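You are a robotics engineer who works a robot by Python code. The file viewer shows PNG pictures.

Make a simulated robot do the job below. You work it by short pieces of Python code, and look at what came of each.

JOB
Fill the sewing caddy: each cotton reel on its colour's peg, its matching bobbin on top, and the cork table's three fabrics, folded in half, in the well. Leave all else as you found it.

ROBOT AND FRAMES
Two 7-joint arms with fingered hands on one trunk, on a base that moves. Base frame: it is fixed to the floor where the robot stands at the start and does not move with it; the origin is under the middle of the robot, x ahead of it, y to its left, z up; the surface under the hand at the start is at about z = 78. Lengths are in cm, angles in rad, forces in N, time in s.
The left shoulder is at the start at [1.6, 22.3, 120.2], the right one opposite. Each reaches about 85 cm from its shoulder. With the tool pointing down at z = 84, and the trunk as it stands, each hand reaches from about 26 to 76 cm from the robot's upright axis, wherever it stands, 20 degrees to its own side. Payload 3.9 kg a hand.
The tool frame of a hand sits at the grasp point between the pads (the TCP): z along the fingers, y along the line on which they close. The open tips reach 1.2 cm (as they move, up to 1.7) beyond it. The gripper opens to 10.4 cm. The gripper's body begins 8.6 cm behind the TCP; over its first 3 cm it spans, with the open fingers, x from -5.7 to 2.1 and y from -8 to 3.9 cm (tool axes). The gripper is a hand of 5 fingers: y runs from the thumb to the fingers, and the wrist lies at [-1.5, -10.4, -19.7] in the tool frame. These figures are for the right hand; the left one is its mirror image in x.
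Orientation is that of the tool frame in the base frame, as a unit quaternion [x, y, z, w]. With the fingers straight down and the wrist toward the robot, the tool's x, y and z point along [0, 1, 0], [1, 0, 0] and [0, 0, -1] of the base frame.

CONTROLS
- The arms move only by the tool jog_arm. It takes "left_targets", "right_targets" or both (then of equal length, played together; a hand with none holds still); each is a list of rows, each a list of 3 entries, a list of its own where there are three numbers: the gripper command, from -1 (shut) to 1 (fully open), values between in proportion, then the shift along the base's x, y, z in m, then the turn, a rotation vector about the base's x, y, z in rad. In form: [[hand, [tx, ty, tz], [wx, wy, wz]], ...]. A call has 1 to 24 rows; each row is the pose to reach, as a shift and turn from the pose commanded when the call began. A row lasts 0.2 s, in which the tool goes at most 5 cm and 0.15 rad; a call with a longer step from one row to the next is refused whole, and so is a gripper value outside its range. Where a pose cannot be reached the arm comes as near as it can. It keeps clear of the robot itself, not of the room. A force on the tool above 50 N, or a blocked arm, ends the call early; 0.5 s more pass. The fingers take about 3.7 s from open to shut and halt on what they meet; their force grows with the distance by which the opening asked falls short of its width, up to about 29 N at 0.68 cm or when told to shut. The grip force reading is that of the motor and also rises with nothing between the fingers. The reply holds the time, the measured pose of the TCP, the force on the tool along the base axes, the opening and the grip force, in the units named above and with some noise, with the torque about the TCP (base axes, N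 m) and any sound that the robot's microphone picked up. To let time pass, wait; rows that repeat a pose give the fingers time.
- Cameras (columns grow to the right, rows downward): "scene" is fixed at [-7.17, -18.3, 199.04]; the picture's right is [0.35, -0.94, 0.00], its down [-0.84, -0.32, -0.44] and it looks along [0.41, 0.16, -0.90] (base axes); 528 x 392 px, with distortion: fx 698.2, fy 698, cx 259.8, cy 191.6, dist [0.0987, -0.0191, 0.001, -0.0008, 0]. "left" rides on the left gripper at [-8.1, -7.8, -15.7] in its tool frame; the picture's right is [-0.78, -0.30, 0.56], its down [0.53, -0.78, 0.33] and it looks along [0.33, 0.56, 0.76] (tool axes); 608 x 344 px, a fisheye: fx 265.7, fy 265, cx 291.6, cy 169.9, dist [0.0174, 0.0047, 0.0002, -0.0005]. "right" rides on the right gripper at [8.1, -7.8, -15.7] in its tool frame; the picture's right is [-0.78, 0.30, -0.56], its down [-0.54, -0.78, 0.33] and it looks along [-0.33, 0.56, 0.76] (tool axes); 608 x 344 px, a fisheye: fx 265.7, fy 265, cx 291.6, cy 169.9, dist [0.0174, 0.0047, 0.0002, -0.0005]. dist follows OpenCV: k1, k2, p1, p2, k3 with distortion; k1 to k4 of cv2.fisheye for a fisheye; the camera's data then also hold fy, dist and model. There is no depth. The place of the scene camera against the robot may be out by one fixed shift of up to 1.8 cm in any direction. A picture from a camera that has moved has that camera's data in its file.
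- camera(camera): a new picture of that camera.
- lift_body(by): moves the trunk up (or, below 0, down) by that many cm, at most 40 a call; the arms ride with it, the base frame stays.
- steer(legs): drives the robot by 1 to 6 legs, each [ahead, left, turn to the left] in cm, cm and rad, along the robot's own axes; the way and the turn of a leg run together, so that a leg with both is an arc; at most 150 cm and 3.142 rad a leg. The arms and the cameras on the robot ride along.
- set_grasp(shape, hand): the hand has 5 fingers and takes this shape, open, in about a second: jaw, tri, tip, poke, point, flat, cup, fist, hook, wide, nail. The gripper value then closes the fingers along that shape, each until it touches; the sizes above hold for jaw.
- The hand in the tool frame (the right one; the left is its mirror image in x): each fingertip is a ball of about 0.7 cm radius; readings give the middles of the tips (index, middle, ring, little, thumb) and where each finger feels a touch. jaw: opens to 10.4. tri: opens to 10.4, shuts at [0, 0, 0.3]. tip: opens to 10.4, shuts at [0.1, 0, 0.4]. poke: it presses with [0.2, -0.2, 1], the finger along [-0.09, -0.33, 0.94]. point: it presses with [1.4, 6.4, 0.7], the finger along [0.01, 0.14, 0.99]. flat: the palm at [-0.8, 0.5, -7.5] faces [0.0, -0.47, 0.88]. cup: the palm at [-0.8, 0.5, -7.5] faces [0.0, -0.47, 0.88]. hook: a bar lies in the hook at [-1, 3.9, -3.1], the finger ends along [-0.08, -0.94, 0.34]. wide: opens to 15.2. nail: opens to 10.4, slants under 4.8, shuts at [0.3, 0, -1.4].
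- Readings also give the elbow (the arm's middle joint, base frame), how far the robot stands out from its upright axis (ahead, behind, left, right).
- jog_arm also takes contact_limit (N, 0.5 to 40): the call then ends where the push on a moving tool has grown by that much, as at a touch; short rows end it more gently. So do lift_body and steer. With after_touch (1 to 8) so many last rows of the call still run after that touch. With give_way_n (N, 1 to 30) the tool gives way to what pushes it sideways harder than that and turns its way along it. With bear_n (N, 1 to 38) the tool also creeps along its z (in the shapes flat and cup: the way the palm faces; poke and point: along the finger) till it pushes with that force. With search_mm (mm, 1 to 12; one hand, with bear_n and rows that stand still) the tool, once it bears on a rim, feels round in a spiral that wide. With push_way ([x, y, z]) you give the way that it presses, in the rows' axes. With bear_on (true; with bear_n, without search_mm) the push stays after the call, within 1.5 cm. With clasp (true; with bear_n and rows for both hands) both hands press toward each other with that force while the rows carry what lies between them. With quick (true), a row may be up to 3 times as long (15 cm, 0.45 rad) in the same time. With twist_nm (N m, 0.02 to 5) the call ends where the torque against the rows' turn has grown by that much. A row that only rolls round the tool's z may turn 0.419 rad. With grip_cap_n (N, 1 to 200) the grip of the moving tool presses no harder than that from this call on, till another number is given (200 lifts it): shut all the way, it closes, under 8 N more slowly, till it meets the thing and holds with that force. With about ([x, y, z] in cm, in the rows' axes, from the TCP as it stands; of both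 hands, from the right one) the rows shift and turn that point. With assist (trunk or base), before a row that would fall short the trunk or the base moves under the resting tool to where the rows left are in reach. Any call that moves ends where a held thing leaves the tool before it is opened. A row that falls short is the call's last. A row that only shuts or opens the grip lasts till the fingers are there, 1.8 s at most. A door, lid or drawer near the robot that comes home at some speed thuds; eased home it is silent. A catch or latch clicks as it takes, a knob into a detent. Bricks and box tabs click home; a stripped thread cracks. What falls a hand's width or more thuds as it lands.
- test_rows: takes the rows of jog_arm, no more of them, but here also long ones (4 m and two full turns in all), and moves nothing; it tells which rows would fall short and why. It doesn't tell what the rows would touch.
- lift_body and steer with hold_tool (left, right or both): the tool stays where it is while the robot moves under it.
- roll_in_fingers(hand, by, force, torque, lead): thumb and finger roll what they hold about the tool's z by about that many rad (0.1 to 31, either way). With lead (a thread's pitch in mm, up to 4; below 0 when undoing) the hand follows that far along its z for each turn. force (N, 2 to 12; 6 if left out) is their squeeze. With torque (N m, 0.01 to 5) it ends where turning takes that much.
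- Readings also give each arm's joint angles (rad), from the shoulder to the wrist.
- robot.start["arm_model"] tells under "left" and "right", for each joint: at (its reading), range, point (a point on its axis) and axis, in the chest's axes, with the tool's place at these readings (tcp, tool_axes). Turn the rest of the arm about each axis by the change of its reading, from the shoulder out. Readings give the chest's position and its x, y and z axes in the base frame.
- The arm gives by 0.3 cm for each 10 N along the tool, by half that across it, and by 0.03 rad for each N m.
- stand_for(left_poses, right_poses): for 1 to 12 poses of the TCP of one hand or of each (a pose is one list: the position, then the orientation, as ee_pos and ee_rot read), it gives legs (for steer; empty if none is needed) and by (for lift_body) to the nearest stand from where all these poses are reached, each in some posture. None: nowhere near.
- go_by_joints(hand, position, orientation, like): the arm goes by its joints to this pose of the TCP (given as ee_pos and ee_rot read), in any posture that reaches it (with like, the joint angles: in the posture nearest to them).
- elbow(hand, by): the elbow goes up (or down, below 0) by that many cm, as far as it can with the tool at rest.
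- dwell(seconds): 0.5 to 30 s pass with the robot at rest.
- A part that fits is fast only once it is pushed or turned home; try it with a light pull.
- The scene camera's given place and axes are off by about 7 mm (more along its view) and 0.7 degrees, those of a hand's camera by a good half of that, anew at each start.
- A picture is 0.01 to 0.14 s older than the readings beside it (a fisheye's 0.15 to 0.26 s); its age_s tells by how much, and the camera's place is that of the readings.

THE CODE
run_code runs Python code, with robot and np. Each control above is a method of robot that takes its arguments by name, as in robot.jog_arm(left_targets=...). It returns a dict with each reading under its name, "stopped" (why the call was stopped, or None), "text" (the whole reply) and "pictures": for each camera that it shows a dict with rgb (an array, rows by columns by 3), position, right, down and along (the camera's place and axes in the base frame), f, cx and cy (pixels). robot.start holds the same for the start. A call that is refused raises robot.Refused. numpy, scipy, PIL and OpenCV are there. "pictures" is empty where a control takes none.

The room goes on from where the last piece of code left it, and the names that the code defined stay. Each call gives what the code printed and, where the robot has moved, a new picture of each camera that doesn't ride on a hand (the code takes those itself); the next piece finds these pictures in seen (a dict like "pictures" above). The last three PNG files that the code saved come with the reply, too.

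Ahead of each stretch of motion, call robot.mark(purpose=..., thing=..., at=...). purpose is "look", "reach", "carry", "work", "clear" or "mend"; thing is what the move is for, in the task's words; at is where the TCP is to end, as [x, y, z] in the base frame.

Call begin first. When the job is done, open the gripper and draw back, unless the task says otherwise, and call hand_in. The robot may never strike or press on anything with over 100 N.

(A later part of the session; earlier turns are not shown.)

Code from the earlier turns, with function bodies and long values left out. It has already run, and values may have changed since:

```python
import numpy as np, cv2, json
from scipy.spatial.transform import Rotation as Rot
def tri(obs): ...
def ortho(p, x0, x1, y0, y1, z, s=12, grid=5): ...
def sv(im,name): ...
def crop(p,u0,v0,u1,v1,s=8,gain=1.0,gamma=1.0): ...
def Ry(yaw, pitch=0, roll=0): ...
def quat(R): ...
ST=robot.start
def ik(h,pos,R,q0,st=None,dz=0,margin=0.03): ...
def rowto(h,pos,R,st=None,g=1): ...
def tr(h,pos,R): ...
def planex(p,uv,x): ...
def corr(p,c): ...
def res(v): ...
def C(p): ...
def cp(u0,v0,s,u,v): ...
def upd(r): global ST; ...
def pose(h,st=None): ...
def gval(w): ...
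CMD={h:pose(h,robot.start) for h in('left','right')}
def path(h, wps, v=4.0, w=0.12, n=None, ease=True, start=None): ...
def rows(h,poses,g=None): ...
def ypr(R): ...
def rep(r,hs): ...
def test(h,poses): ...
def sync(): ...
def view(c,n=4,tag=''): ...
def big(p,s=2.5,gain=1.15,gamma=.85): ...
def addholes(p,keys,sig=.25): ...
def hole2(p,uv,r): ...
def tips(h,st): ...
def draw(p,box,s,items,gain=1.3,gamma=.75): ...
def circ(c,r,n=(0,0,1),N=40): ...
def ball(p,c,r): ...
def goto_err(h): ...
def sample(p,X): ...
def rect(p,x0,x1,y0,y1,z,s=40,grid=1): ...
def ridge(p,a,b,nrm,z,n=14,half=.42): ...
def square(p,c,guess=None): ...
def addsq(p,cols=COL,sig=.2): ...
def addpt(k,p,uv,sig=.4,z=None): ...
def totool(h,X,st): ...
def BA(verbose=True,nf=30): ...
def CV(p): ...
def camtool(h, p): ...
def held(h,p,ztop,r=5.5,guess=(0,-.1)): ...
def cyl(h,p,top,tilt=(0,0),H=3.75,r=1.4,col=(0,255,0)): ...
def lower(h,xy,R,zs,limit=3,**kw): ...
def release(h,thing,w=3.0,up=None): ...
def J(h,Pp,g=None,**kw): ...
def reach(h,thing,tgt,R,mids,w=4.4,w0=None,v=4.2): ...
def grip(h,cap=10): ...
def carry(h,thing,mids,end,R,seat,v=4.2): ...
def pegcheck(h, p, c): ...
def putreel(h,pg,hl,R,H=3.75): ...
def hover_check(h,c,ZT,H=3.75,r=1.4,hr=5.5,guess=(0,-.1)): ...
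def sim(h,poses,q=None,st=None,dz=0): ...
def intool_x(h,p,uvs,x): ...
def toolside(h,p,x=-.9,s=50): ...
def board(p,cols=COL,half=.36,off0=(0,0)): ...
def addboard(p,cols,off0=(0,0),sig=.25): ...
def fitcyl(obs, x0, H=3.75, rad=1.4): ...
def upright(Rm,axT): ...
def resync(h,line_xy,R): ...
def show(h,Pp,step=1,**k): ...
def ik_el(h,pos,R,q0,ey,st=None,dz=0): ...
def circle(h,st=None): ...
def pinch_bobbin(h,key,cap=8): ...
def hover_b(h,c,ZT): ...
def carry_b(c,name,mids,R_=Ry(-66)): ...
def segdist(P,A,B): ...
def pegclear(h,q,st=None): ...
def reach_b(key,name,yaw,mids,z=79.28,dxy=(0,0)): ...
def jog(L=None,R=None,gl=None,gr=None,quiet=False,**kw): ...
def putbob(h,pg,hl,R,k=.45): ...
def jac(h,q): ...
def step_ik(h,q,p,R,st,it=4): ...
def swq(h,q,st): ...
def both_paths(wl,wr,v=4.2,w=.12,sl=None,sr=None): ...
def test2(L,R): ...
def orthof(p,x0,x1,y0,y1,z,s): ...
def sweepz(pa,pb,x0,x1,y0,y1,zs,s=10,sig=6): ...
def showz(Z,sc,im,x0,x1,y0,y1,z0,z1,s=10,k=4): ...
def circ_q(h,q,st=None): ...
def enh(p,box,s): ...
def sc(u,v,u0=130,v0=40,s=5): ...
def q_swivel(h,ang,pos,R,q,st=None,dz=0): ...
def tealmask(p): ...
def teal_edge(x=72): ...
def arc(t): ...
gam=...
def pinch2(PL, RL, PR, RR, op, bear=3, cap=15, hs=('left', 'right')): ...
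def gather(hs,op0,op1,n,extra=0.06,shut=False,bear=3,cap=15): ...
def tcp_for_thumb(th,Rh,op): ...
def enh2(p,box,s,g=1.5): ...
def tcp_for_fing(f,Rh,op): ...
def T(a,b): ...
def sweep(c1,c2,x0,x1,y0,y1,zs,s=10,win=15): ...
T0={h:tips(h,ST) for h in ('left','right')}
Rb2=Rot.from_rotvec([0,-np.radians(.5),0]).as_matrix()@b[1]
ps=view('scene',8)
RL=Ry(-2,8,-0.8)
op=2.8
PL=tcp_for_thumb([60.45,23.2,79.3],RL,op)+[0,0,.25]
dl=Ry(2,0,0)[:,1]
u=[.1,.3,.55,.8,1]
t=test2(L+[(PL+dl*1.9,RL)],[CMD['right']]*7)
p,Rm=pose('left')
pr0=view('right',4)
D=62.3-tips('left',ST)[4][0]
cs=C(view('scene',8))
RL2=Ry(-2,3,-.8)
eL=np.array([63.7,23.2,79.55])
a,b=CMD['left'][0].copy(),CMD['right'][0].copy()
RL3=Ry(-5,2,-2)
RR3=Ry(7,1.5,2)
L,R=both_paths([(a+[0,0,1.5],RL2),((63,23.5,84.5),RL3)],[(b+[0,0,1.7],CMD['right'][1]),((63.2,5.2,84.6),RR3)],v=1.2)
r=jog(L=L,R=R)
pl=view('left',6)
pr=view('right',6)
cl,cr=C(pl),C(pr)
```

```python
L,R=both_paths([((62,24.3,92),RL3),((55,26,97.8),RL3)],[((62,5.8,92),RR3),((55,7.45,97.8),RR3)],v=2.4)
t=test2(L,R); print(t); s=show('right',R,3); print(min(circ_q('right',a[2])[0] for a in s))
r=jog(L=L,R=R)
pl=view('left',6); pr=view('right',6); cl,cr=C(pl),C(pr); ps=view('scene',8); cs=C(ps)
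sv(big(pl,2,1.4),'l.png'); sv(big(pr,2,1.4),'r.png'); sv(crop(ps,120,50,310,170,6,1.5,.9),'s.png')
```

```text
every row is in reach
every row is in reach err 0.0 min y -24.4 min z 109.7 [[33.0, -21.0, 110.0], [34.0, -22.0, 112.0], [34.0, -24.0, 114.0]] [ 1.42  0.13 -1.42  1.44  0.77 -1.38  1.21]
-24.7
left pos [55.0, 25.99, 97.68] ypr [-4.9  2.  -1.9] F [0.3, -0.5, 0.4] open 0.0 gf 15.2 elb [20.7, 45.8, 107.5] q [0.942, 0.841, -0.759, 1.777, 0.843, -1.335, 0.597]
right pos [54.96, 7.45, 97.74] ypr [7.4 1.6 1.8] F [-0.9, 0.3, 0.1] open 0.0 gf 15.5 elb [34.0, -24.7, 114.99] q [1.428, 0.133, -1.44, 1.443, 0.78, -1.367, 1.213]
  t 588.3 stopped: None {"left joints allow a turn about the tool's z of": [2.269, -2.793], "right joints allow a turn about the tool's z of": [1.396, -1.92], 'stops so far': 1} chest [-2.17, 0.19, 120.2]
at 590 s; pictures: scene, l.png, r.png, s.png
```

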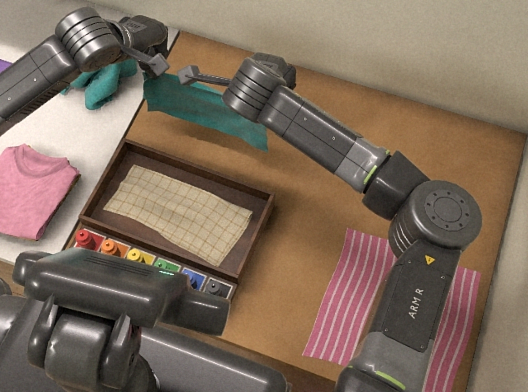

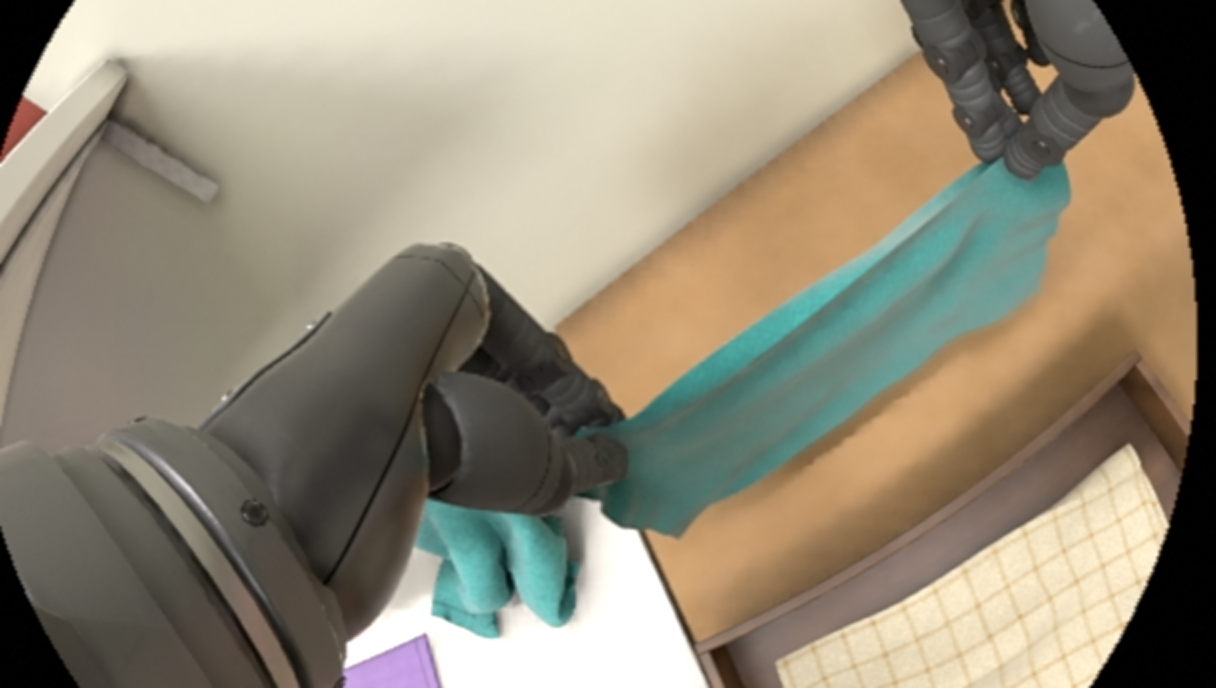

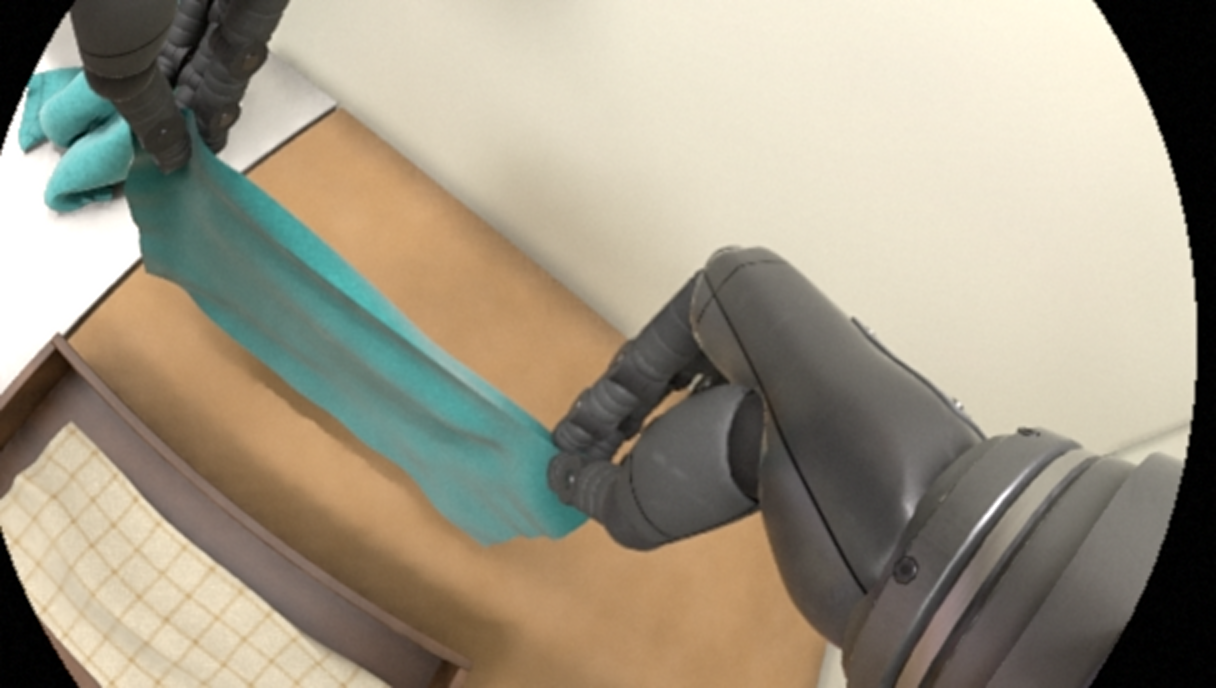

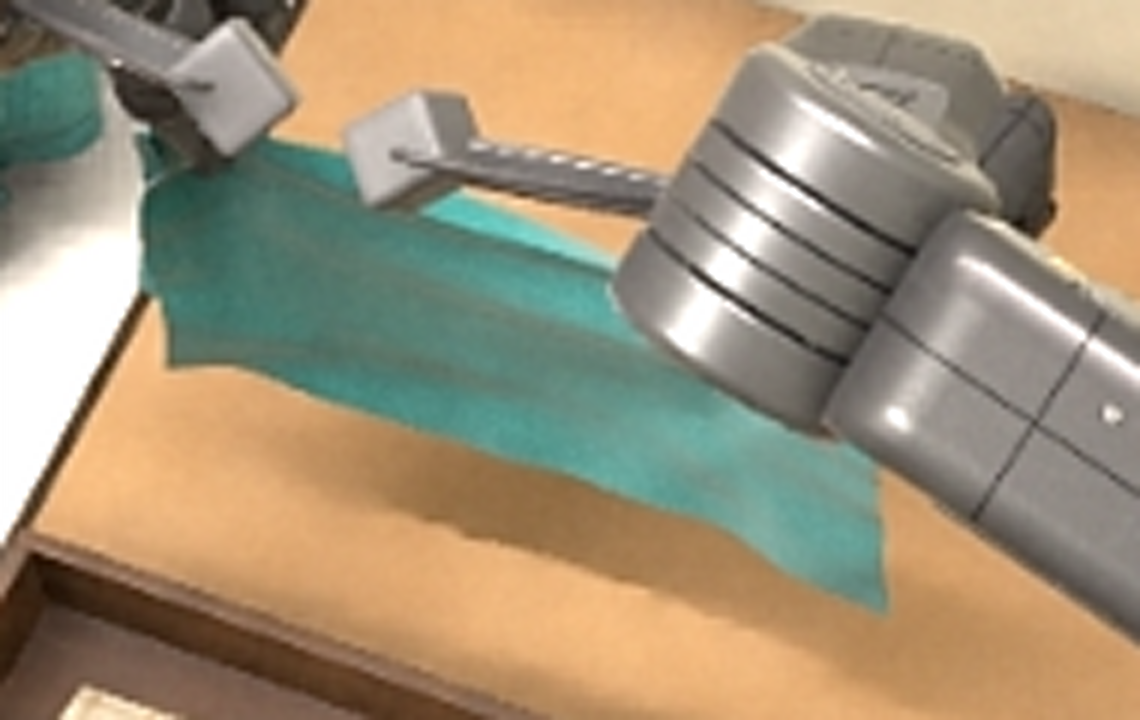

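```python
print('NL',tri([(cl,(680/2,539/2)),(cr,(146/2,273/2)),(cs,cp(120,50,6,168,367))]))
print('NR',tri([(cl,(1041/2,288/2)),(cr,(485/2,547/2)),(cs,cp(120,50,6,888,615))]))
Rt=Ry(-5,-4,-2.5); Re=Ry(-4,8,-2); Rre=Ry(6,8,2)
wl=[((48,26.1,98),Ry(-5,0,-2)),((38,26.1,96.8),Rt),((33.5,26.1,95),Rt),((32.9,26.1,93),Rt),((33.2,26.1,90.8),Rt),((35.2,26.1,87.8),Rt),((38.8,26.1,84.9),Ry(-4,2,-2)),((42.6,26.1,82.8),Re)]
wr=[((48,7.6,98),RR3),((38,7.6,96.8),RR3),((33.6,7.6,95),RR3),((33.0,7.6,93),RR3),((33.3,7.6,90.8),RR3),((35.2,7.6,87.8),RR3),((38.8,7.6,84.9),Ry(6,4,2)),((42.5,7.6,82.9),Rre)]
L,R=both_paths(wl[:4],wr[:4],v=2.6); L2,R2=both_paths(wl[4:],wr[4:],v=1.7,sl=L[-1],sr=R[-1])
t=test2(L+L2[:24-len(L)],R+R2[:24-len(L)]); print(len(L),len(L2),t)
if 'every row' in t:
    robot.mark(purpose='carry',thing='teal fabric',at=[42.6,26.1,82.8])
    r=jog(L=L,R=R)
    if not r['stopped'] and min(r['left_gripper_force'],r['right_gripper_force'])>10:
        pl0=view('left',2); r=jog(L=L2,R=R2)
    print(r.get('left_touch'),r.get('right_touch'))
    pl=view('left',6); pr=view('right',6); cl,cr=C(pl),C(pr)
    sv(big(pl,2,1.3),'l.png'); sv(big(pr,2,1.3),'r.png'); sv(gam(ortho(C(view('scene',8)),26,50,-1,35,80,28,2)),'s.png')
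```

```text
NL (array([52.87128467, 28.77301521, 85.64007994]), [array([-0.2,  0.3]), array([-0.2, -0.9]), array([0.5, 0.4])])
NR (array([52.33449726,  4.52865171, 85.71111413]), [array([-0.4,  0.1]), array([0.8, 0.1]), array([-0.3,  0.2])])
11 10 every row is in reach
left pos [32.97, 26.09, 92.88] ypr [-5.  -3.7 -2.7] F [-0.2, -0.3, 0.3] open 0.0 gf 15.0 elb [6.8, 54.0, 113.5] q [0.499, 1.354, -0.719, 2.478, 0.803, -1.223, 1.04]
right pos [32.98, 7.6, 92.86] ypr [7.4 1.6 1.7] F [-1.1, -0.1, 0.2] open 0.0 gf 15.3 elb [32.8, -24.4, 110.2] q [1.285, 0.126, -1.614, 2.121, 0.597, -1.796, 1.761]
  t 593.0 stopped: None {"left joints allow a turn about the tool's z of": [4.014, -1.745], "right joints allow a turn about the tool's z of": [1.222, -4.538], 'stops so far': 1} chest [-2.33, 0.22, 120.24]
left pos [42.72, 26.08, 82.67] ypr [-4.1  8.1 -1.9] F [0.2, 0.1, 0.1] open 0.0 gf 15.4 elb [8.6, 50.4, 104.7] q [0.367, 1.073, -0.817, 2.103, 0.321, -0.944, 1.021]
right pos [42.56, 7.63, 82.82] ypr [6.1 8.  1.8] F [-1.3, -0.2, 0.1] open 0.0 gf 14.7 elb [31.5, -25.7, 107.0] q [1.192, 0.162, -1.784, 1.772, 0.323, -1.431, 1.726]
  t 595.9 stopped: None {"left joints allow a turn about the tool's z of": [0.698, -1.745], "right joints allow a turn about the tool's z of": [1.745, -3.316], 'stops so far': 1} chest [-2.3, 0.2, 120.2]
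None None
at 598 s; pictures: scene, l.png, r.png, s.png
```

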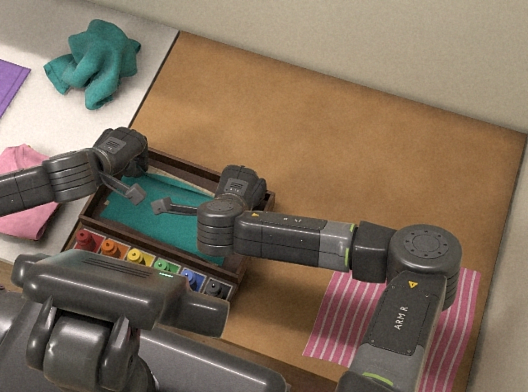

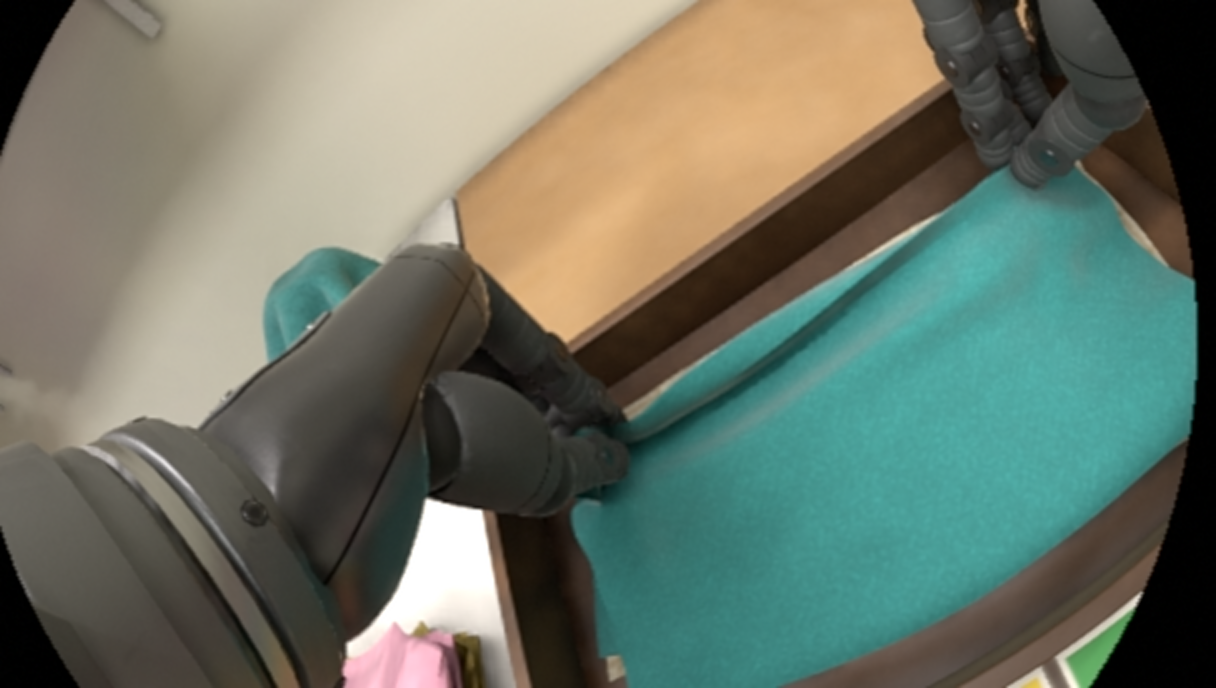

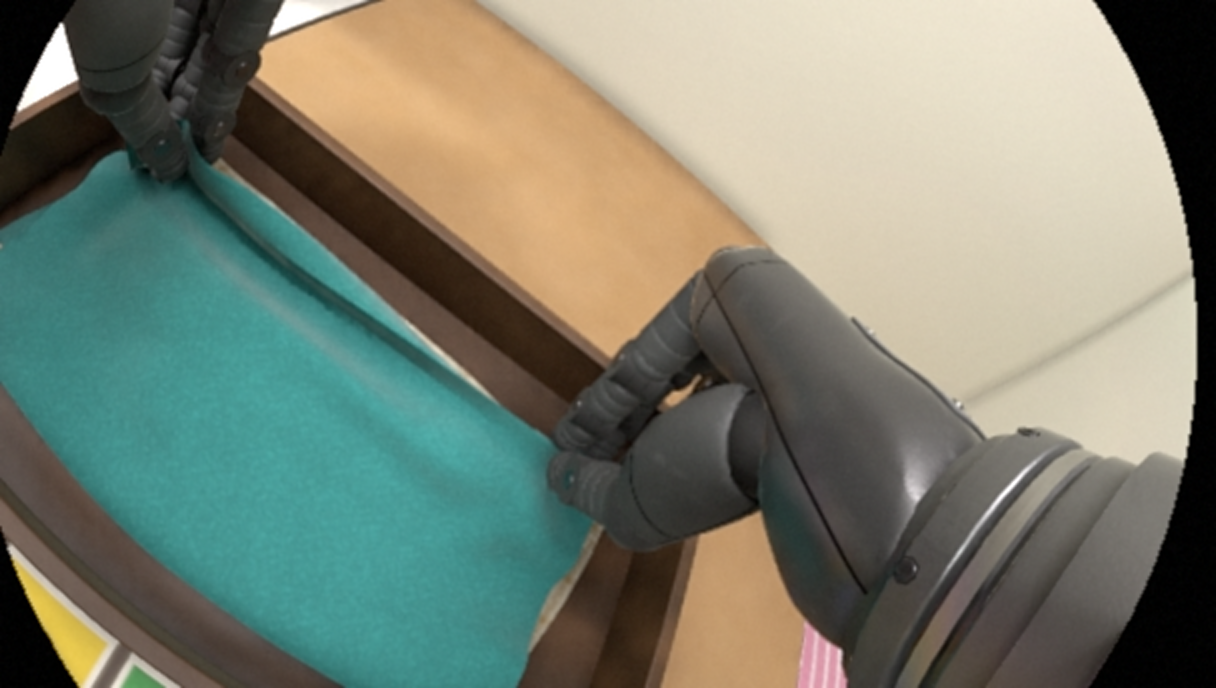

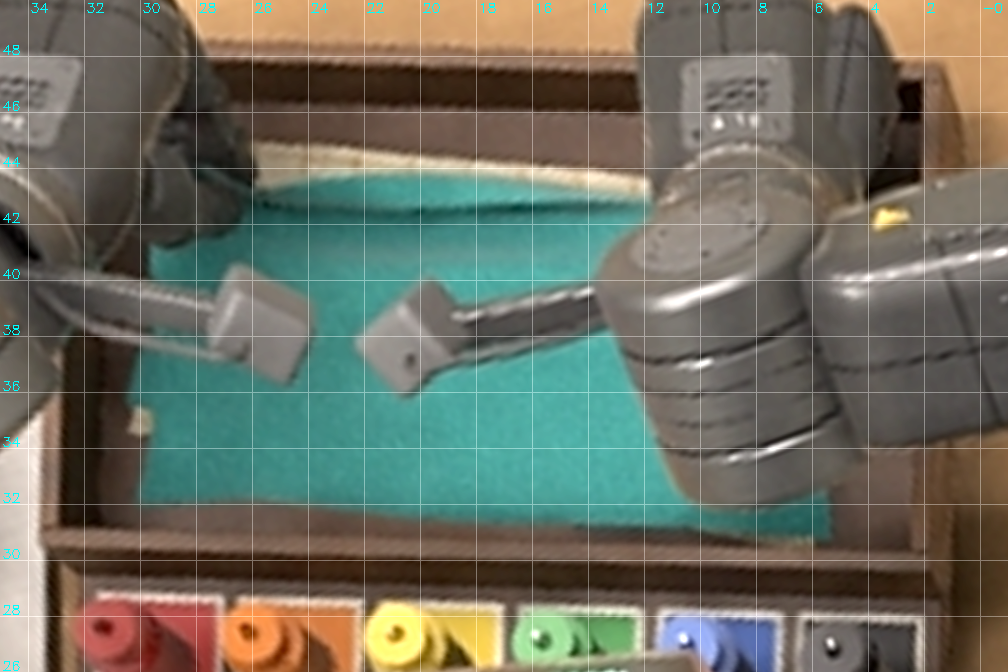

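```python
a,b=CMD['left'][0].copy(),CMD['right'][0].copy()
offs=[(.2,-.5),(.3,-.9),(.2,-.9),(0,-.7),(-.1,-.3),(0,.4),(.6,1.4),(1.1,3),(1.0,6),(.5,9),(0,10.5)]
RLe=Ry(-4,11,-2); RRe=Ry(6,11,2)
L=[(a+[x,0,z],RLe) for x,z in offs]; R=[(b+[x,0,z],RRe) for x,z in offs]
gs=[-1,-1]+[gval(o) for o in (1.4,1.9,2.3,2.6,2.8,3,3,3,3)]
robot.mark(purpose='clear',thing='teal fabric',at=L[-1][0].round(1).tolist())
r=jog(L=L,R=R,gl=gs,gr=gs); print(circle('right')[-1])
pl=view('left',6); pr=view('right',6); cl,cr=C(pl),C(pr)
sv(gam(ortho(cl,26,50,-1,35,80.5,28,2)),'l.png'); sv(gam(ortho(cr,26,50,-1,35,80.5,28,2)),'r.png'); sv(gam(ortho(C(view('scene',8)),26,50,-1,35,80.5,28,2)),'s.png')
```

```text
left pos [42.7, 26.07, 93.22] ypr [-4.  11.2 -2. ] F [0.3, 0.1, 0.2] open 3.1 gf 0.0 elb [9.3, 52.1, 108.8] q [0.503, 1.183, -0.712, 2.297, 0.525, -1.107, 1.002]
right pos [42.51, 7.61, 93.24] ypr [ 6.1 10.8  1.7] F [-1.6, -0.1, 0.1] open 2.76 gf 0.0 elb [33.1, -26.1, 111.8] q [1.339, 0.178, -1.648, 1.944, 0.457, -1.606, 1.674]
  t 600.2 stopped: None {"left joints allow a turn about the tool's z of": [4.014, -1.745], "right joints allow a turn about the tool's z of": [1.571, -1.222], 'stops so far': 1} chest [-2.32, 0.21, 120.21]
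82.72355066348169
at 600 s; pictures: scene, l.png, r.png, s.png
```

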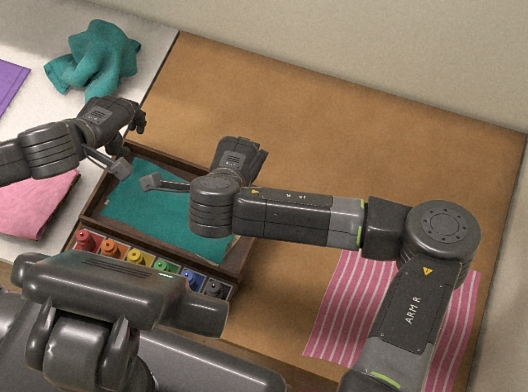

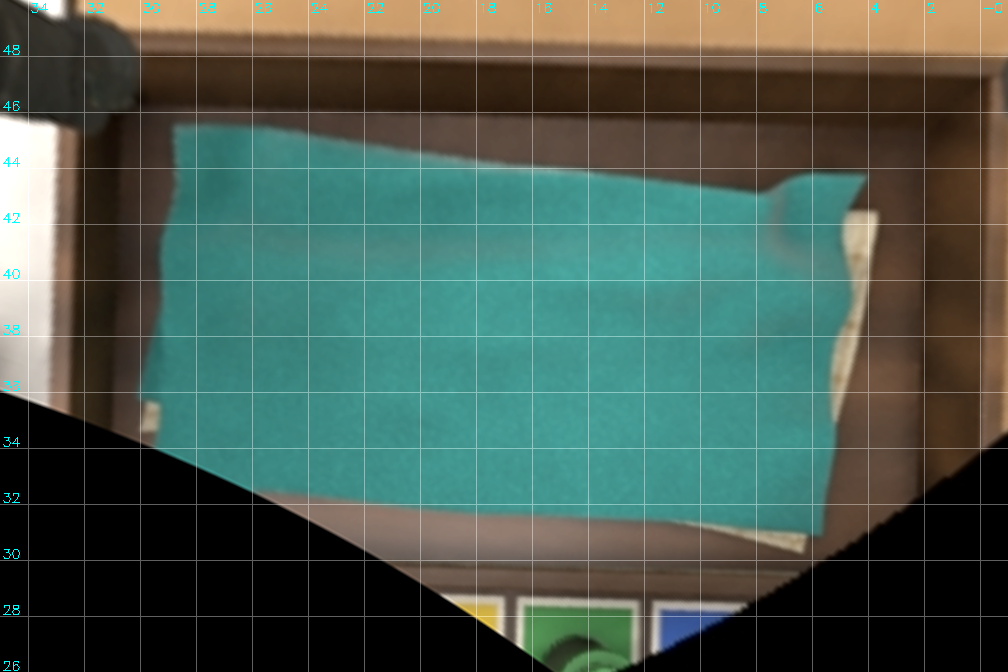

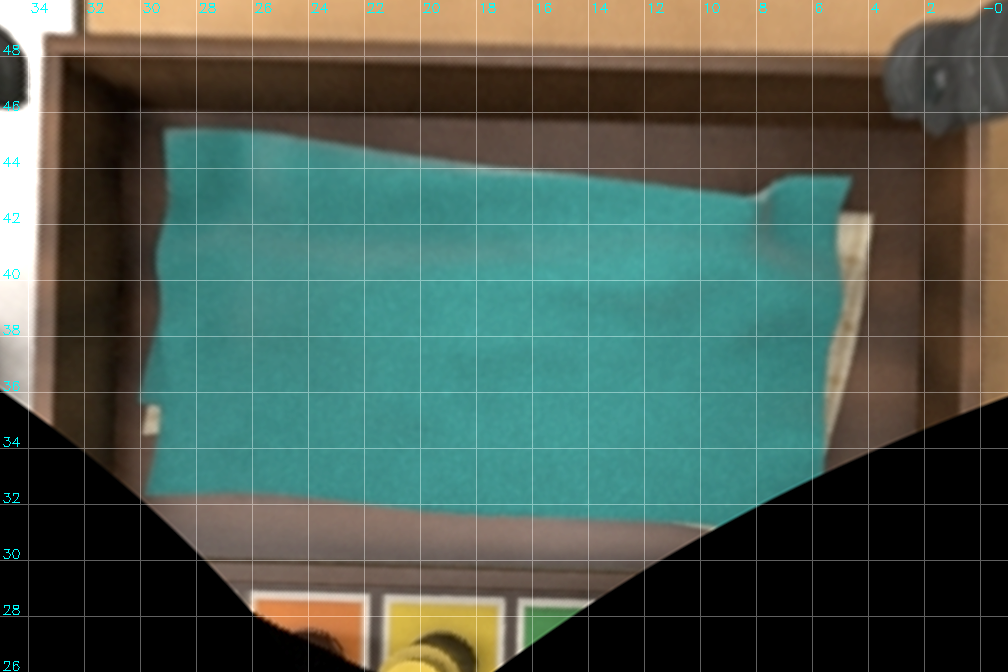

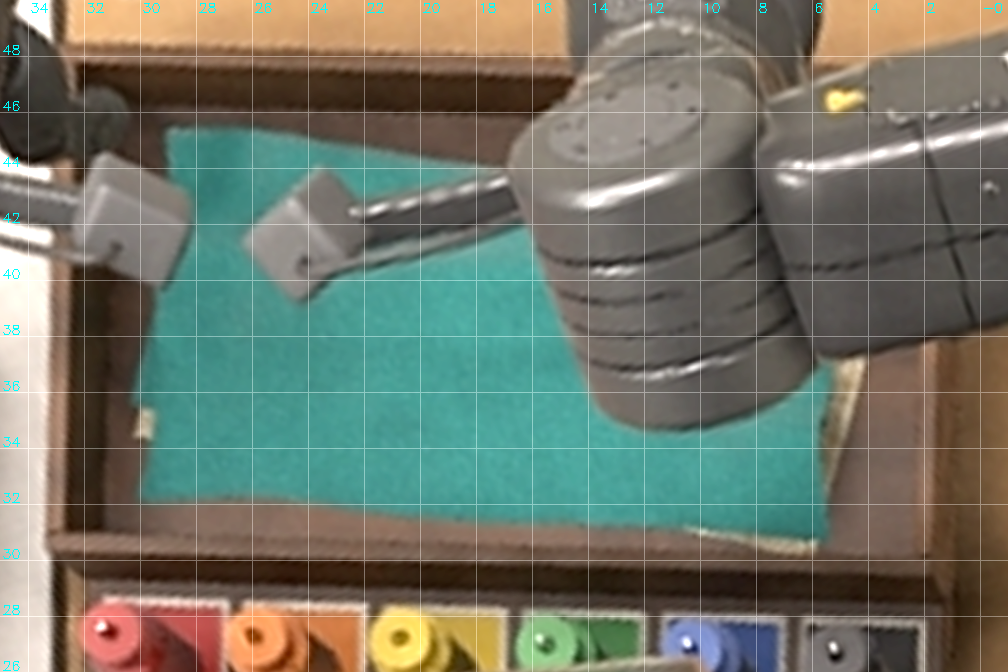

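```python
pl=view('left',16); pr=view('right',16); cl,cr=C(pl),C(pr)
def shade(c,z=80.5):
    c=dict(c); f=c['f32'][...,1]; f=cv2.GaussianBlur(f,(0,0),1.5); c['rgb']=f.astype(np.float32); o=ortho(c,28,48,1,33,z,30,0)
    m=np.median(o[200:450,200:750]); return np.clip((o-m)*9+128,0,255).astype(np.uint8)
sv(shade(cl),'l.png'); sv(shade(cr),'r.png')
Z,Q=sweep(cl,cr,30,46,3,31,np.arange(78.4,84.5,.1))
print(np.where(Q>.35,Z,np.nan)[5::10,10::20].round(1))
sv(enh2(view('scene',16),(170,190,270,280),10,1.5),'s.png')
```

```text
[[81.3 83.6 78.7 83.4 83.3 83.3 83.2 83.1 82.9 82.8 82.8 82.7 82.6 80.5]
 [ nan 81.9 79.  82.1 82.2 82.1 81.9 81.9 82.1 81.7 81.4 81.3 80.3 81.7]
 [83.2 81.9 81.2 82.1 83.3 83.4 83.  78.6 83.4 82.7 82.4 81.8 80.6 81.8]
 [83.5 81.3 82.6 83.9 84.4 84.4 84.4 80.7 84.4 84.1 83.4 81.9 81.7 81.4]
 [83.4 81.   nan 81.2 84.4 84.4 84.4 82.3 84.4 84.4 83.  82.1 81.6 81.3]
 [83.4 81.2 81.3 81.4 81.7 82.  84.4 82.5 78.5 84.4 83.1 82.4 81.6 81.3]
 [83.4 80.9 81.1 81.6 82.1 82.3 82.5 82.6 82.6 82.9 82.8 82.5 81.5 81. ]
 [83.4 80.8 81.  81.6 82.1 82.2 82.  82.1 82.1 82.4 82.2 82.  81.1 81. ]
 [83.4 80.8  nan 81.4  nan 82.  81.8 81.8 81.5 81.3 81.3 81.5 81.1 80.9]
 [83.5 80.5 80.6 80.8 81.3 81.5 81.4 81.3 81.1 81.  81.1 81.3 81.  80.9]
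 [80.1 80.5 80.6 80.7 81.  81.3 81.2 81.1 81.  81.1 81.1 81.4 81.  80.9]
 [80.1 80.5 80.4 80.6 80.6 80.9 81.1 81.  80.9 81.  81.1 81.6 81.2 81. ]
 [80.  80.4 80.3 80.4 80.4 80.6 80.8 80.9 80.9 80.9 81.2 81.8 81.6 81.1]
 [ nan  nan  nan 80.4 80.4 80.5 80.7 80.7 80.8 80.8 81.3  nan 81.9  nan]
 [ nan  nan  nan 80.6 80.3 80.5 80.5 80.6 80.7 83.9 82.5  nan  nan  nan]
 [ nan  nan  nan  nan  nan 80.3 82.  78.4 78.4 78.4 81.9  nan  nan  nan]]
at 600 s; pictures: l.png, r.png, s.png
```

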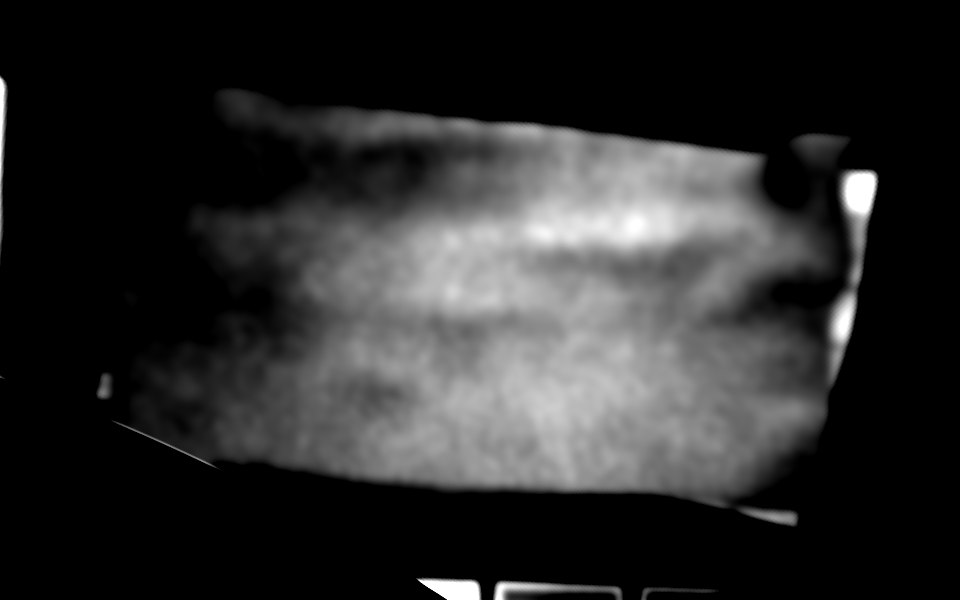

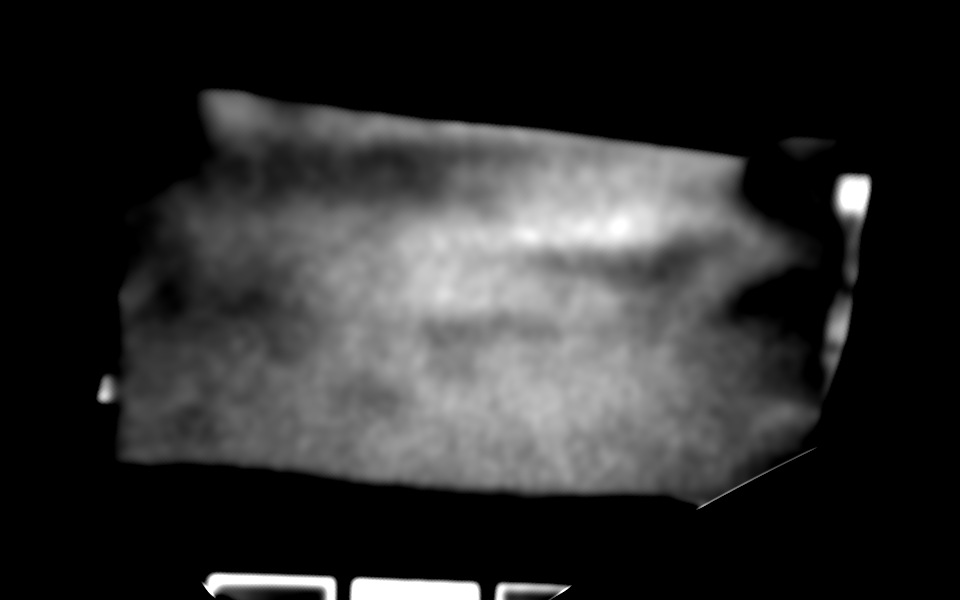

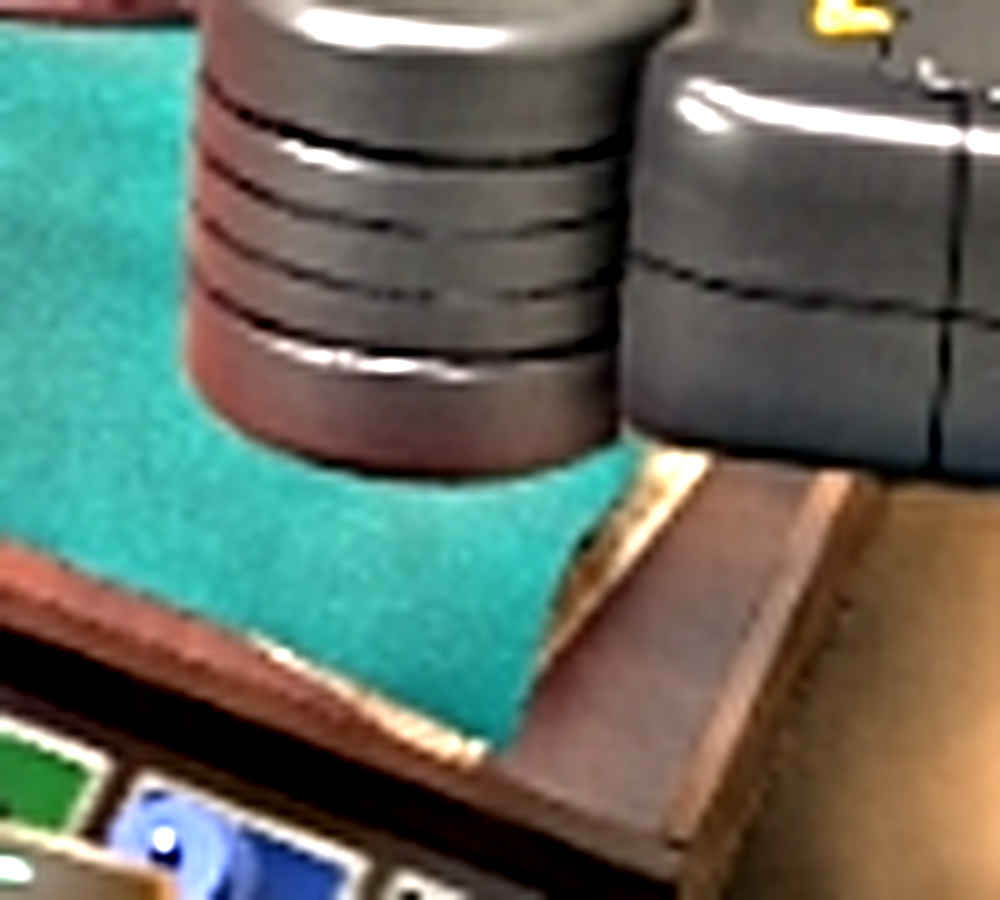

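```python
RL=Ry(-7,5,-2); RR=Ry(7,5,2)
PL=np.array([37.3,26.2,81.55]); PR=np.array([36.3,7.9,81.5])
L,R=both_paths([(PL+[1,0,4],RL),(PL,RL)],[(PR+[1,0,4],RR),(PR,RR)],v=2.4)
t=test2(L,R); print(t,pegclear('left',sim('left',L)[-1][2]),pegclear('right',sim('right',R)[-1][2]))
robot.mark(purpose='work',thing='teal fabric',at=(PL+[3,0,-.5]).round(1).tolist())
r=jog(L=L,R=R,gl=gval(1.4),gr=gval(1.4))
r=jog(L=[CMD['left']]*6,R=[CMD['right']]*6,bear_n=2.5,push_way=[0,0,-1],bear_on=True)
a,b=CMD['left'][0].copy(),CMD['right'][0].copy(); u=[.15,.45,.8,1]
r=jog(L=[(a+[1.5*k,0,0],RL) for k in u],R=[(b+[1.5*k,0,0],RR) for k in u],bear_n=2.5,push_way=[0,0,-1],bear_on=True)
pl=view('left',6); pr=view('right',6); cl,cr=C(pl),C(pr)
sv(gam(ortho(cl,26,50,-1,35,80.3,28,2)),'l.png'); sv(gam(ortho(cr,26,50,-1,35,80.3,28,2)),'r.png'); sv(gam(ortho(C(view('scene',8)),26,50,-1,35,80.3,28,2)),'s.png')
```

```text
every row is in reach 9.934057417197563 9.89281604074861
left pos [37.39, 26.15, 81.42] ypr [-7.2  5.3 -2.1] F [0.2, 0.3, 0.2] open 1.58 gf 0.1 elb [6.3, 52.1, 107.1] q [0.267, 1.183, -0.841, 2.208, 0.291, -0.895, 1.077]
right pos [36.29, 7.85, 81.37] ypr [7.  5.2 2. ] F [-1.0, -0.4, 0.3] open 1.4 gf 0.0 elb [30.7, -25.2, 105.2] q [1.134, 0.147, -1.826, 1.89, 0.3, -1.539, 1.792]
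  t 602.1 stopped: None {"left joints allow a turn about the tool's z of": [0.524, -1.222], "right joints allow a turn about the tool's z of": [1.396, -1.571], 'stops so far': 1} chest [-2.33, 0.2, 120.15]
left pos [37.34, 26.15, 81.14] ypr [-7.2  5.3 -2.1] F [0.4, 0.6, 3.2] open 1.24 gf 0.0 elb [6.2, 52.0, 106.9] q [0.262, 1.178, -0.843, 2.201, 0.284, -0.89, 1.077]
right pos [36.26, 7.95, 81.13] ypr [7.2 5.2 2. ] F [-1.7, -0.3, 2.7] open 1.4 gf 0.2 elb [30.7, -25.1, 105.1] q [1.129, 0.145, -1.827, 1.883, 0.297, -1.532, 1.791]
  t 603.8 stopped: None {'left_mean force': [0.33, 0.43, 1.3], 'left_still pressing with': 2.5, 'right_mean force': [-1.37, -0.42, 1.57], 'right_still pressing with': 2.5, "left joints allow a turn about the tool's z of": [0.524, -1.222], "right joints allow a turn about the tool's z of": [1.571, -1.571], 'stops so far': 1} chest [-2.39, 0.19, 120.16]
left pos [38.74, 26.19, 81.13] ypr [-6.7  4.8 -1.8] F [-0.7, 0.3, 3.0] open 1.55 gf 0.0 elb [7.1, 51.5, 106.2] q [0.307, 1.143, -0.845, 2.162, 0.328, -0.913, 1.033]
right pos [37.76, 7.88, 81.13] ypr [6.7 4.6 1.9] F [-1.8, -0.2, 1.8] open 1.43 gf 0.1 elb [30.8, -25.3, 105.3] q [1.138, 0.15, -1.805, 1.843, 0.323, -1.499, 1.763]
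  t 605.1 stopped: None {'left_still pressing with': 2.5, 'right_still pressing with': 2.5, "left joints allow a turn about the tool's z of": [0.524, -1.222], "right joints allow a turn about the tool's z of": [1.571, -1.571], 'stops so far': 1} chest [-2.38, 0.18, 120.15]
at 605 s; pictures: scene, l.png, r.png, s.png
```

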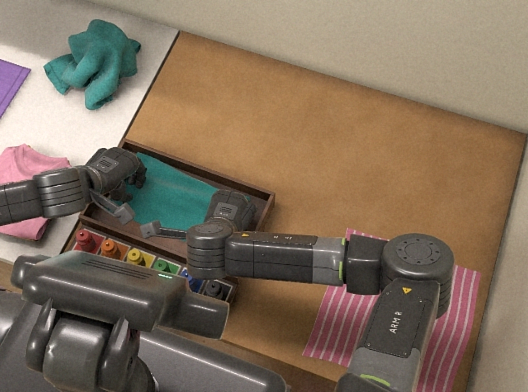

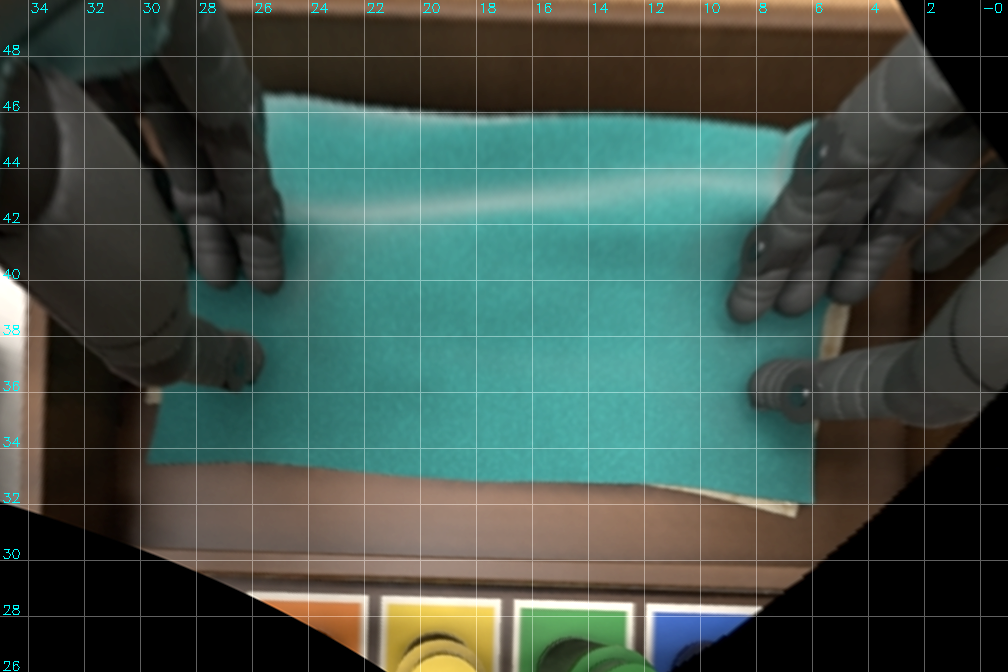

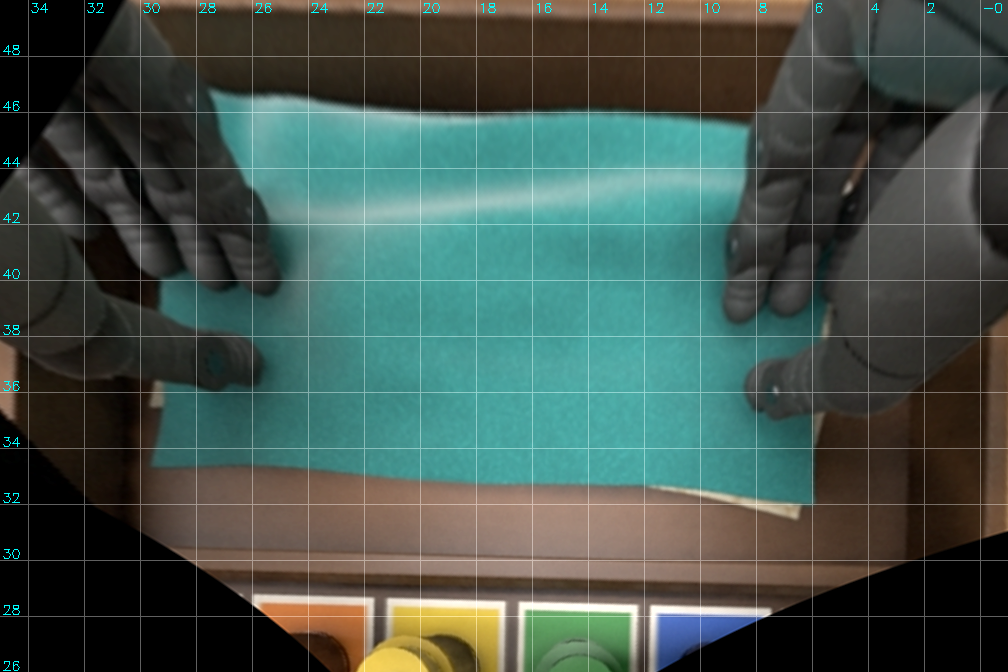

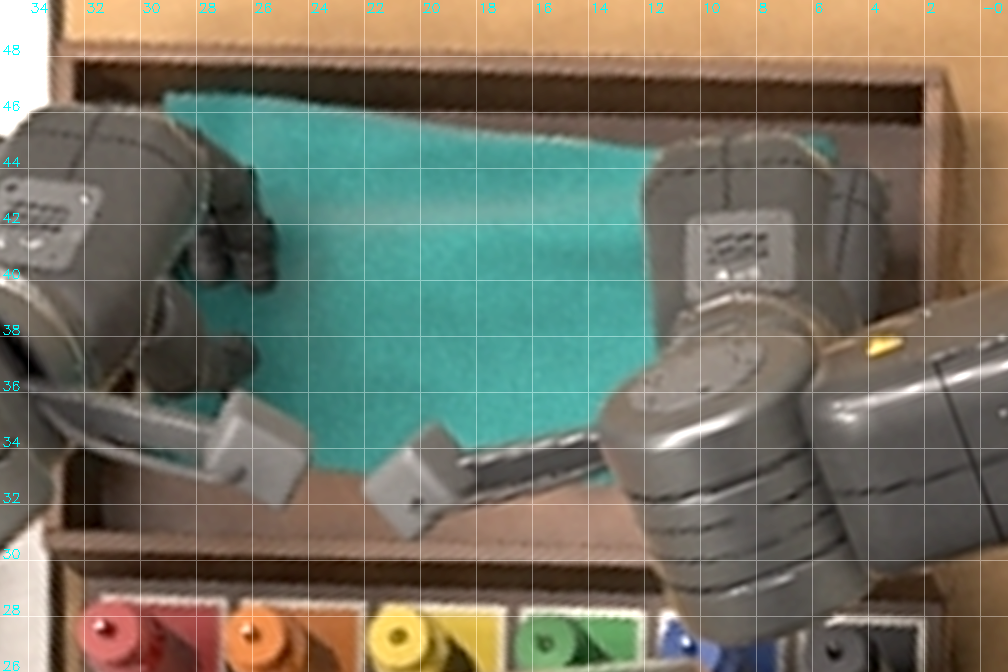

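```python
a,b=CMD['left'][0].copy(),CMD['right'][0].copy(); u=[.08,.25,.45,.65,.85,1]
robot.mark(purpose='mend',thing='teal fabric',at=(a+[-3.5,0,0]).round(1).tolist())
print(pegclear('left',sim('left',[(a+[-3.5,0,0],RL)])[-1][2]))
r=jog(L=[(a+[-3.6*k,-.3*k,0],RL) for k in u],R=[(b+[-1.3*k,-.3*k,0],RR) for k in u],bear_n=2.5,push_way=[0,0,-1])
a,b=CMD['left'][0].copy(),CMD['right'][0].copy()
RLa=Ry(-8,8,-2); RRa=Ry(8,8,2)
L,R=both_paths([(a+[0,0,2.2],RL),((39.5,25.9,87),RLa)],[(b+[0,0,2.2],RR),((39.5,7.8,87),RRa)],v=1.7)
gs=[gval(min(3.6,1.4+.6*i)) for i in range(len(L))]
r=jog(L=L,R=R,gl=gs,gr=gs)
for h in ('left','right'):
    p,Rm=pose(h); print((p-CMD[h][0]).round(2)); CMD[h]=(p+[0,0,.08],CMD[h][1])
pl=view('left',10); pr=view('right',10); cl,cr=C(pl),C(pr)
sv(gam(ortho(cl,26,50,-1,35,80.5,28,2)),'l.png'); sv(gam(ortho(cr,26,50,-1,35,80.5,28,2)),'r.png'); sv(gam(ortho(C(view('scene',8)),26,50,-1,35,80.5,28,2)),'s.png')
Z,Q=sweep(cl,cr,32,46,3,31,np.arange(78.4,84.5,.1))
print(np.where(Q>.35,Z,np.nan)[5::10,10::20].round(1))
```

```text
9.635704948752728
left pos [35.24, 25.92, 81.12] ypr [-7.2  4.8 -1.8] F [1.0, 0.2, 2.0] open 1.55 gf 0.0 elb [5.3, 52.4, 107.5] q [0.202, 1.206, -0.834, 2.258, 0.229, -0.908, 1.124]
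right pos [36.49, 7.6, 81.13] ypr [7.2 5.1 2. ] F [0.1, -0.4, 2.9] open 1.3 gf 0.2 elb [30.5, -25.5, 104.9] q [1.124, 0.157, -1.817, 1.887, 0.293, -1.529, 1.778]
  t 607.0 stopped: None {"left joints allow a turn about the tool's z of": [0.524, -1.745], "right joints allow a turn about the tool's z of": [1.571, -1.571], 'stops so far': 1} chest [-2.35, 0.19, 120.15]
left pos [39.55, 25.89, 86.92] ypr [-7.7  7.9 -2.1] F [0.3, 0.2, 0.2] open 3.6 gf 0.1 elb [7.2, 52.5, 108.4] q [0.356, 1.21, -0.773, 2.271, 0.421, -0.96, 1.016]
right pos [39.53, 7.78, 86.89] ypr [7.7 8.2 1.6] F [-1.6, -0.6, 0.2] open 3.38 gf 0.1 elb [32.0, -25.9, 108.1] q [1.225, 0.169, -1.737, 1.929, 0.361, -1.564, 1.714]
  t 609.0 stopped: None {"left joints allow a turn about the tool's z of": [4.014, -1.222], "right joints allow a turn about the tool's z of": [1.571, -1.571], 'stops so far': 1} chest [-2.32, 0.21, 120.15]
[ 0.05 -0.01 -0.08]
[ 0.03 -0.02 -0.11]
[[80.1 80.  80.  83.  83.  82.9 82.8 82.8 82.7 82.6 82.6 80.3 80.3 80.3]
 [80.4 80.7 78.9 78.4 80.9 78.7 79.6 80.3 78.9 79.2 79.1 81.4 81.1 81.3]
 [ nan 80.4 79.8 79.7 82.1 79.5 80.1 80.8 80.  80.  80.  81.7 81.8 81.4]
 [ nan 81.6 80.9 81.  81.2 80.6 80.6 81.1 81.3 81.2 80.9 81.8 81.2 81. ]
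 [ nan 81.8 81.5 81.6 81.6 81.6 81.4 81.7 82.  82.3 82.  81.8 81.1 81. ]
 [ nan 82.  80.4 78.6 81.  81.2 81.5 81.8 82.  82.3 82.3 81.8 81.3 81.1]
 [ nan  nan 80.5 80.8 81.  81.4 81.8 81.9 82.1 82.3 82.4 81.9  nan  nan]
 [ nan  nan 80.7 81.1 81.6 81.8 81.9 81.9 82.1 82.1 81.5 81.3 80.3 80.1]
 [80.5 80.5 80.5 81.  81.5 81.8 81.6 81.5 81.1 80.9 80.7 80.6 80.3 80.2]
 [80.3 80.5 80.5 80.8 81.4 81.6 81.4 81.3 80.9 80.5 80.4 80.4 80.3 80.2]
 [83.2 80.4 80.3 80.6 81.1 81.1 80.8 80.6 80.4 80.4 80.3 80.5 80.2 80.2]
 [83.2 80.2 80.3 80.4 80.8 80.8 80.6 80.5 80.4 80.4 80.4 80.6 80.4 80.3]
 [83.2 80.1 80.3 80.4 80.5 80.4 80.4 80.4 80.4 80.4 80.4 80.6 80.6 80.6]
 [80.  80.1 80.2 80.3 80.1 80.2 80.3 80.3 80.4 80.2 80.3 80.5 80.5 80.5]]
at 609 s; pictures: scene, l.png, r.png, s.png
```

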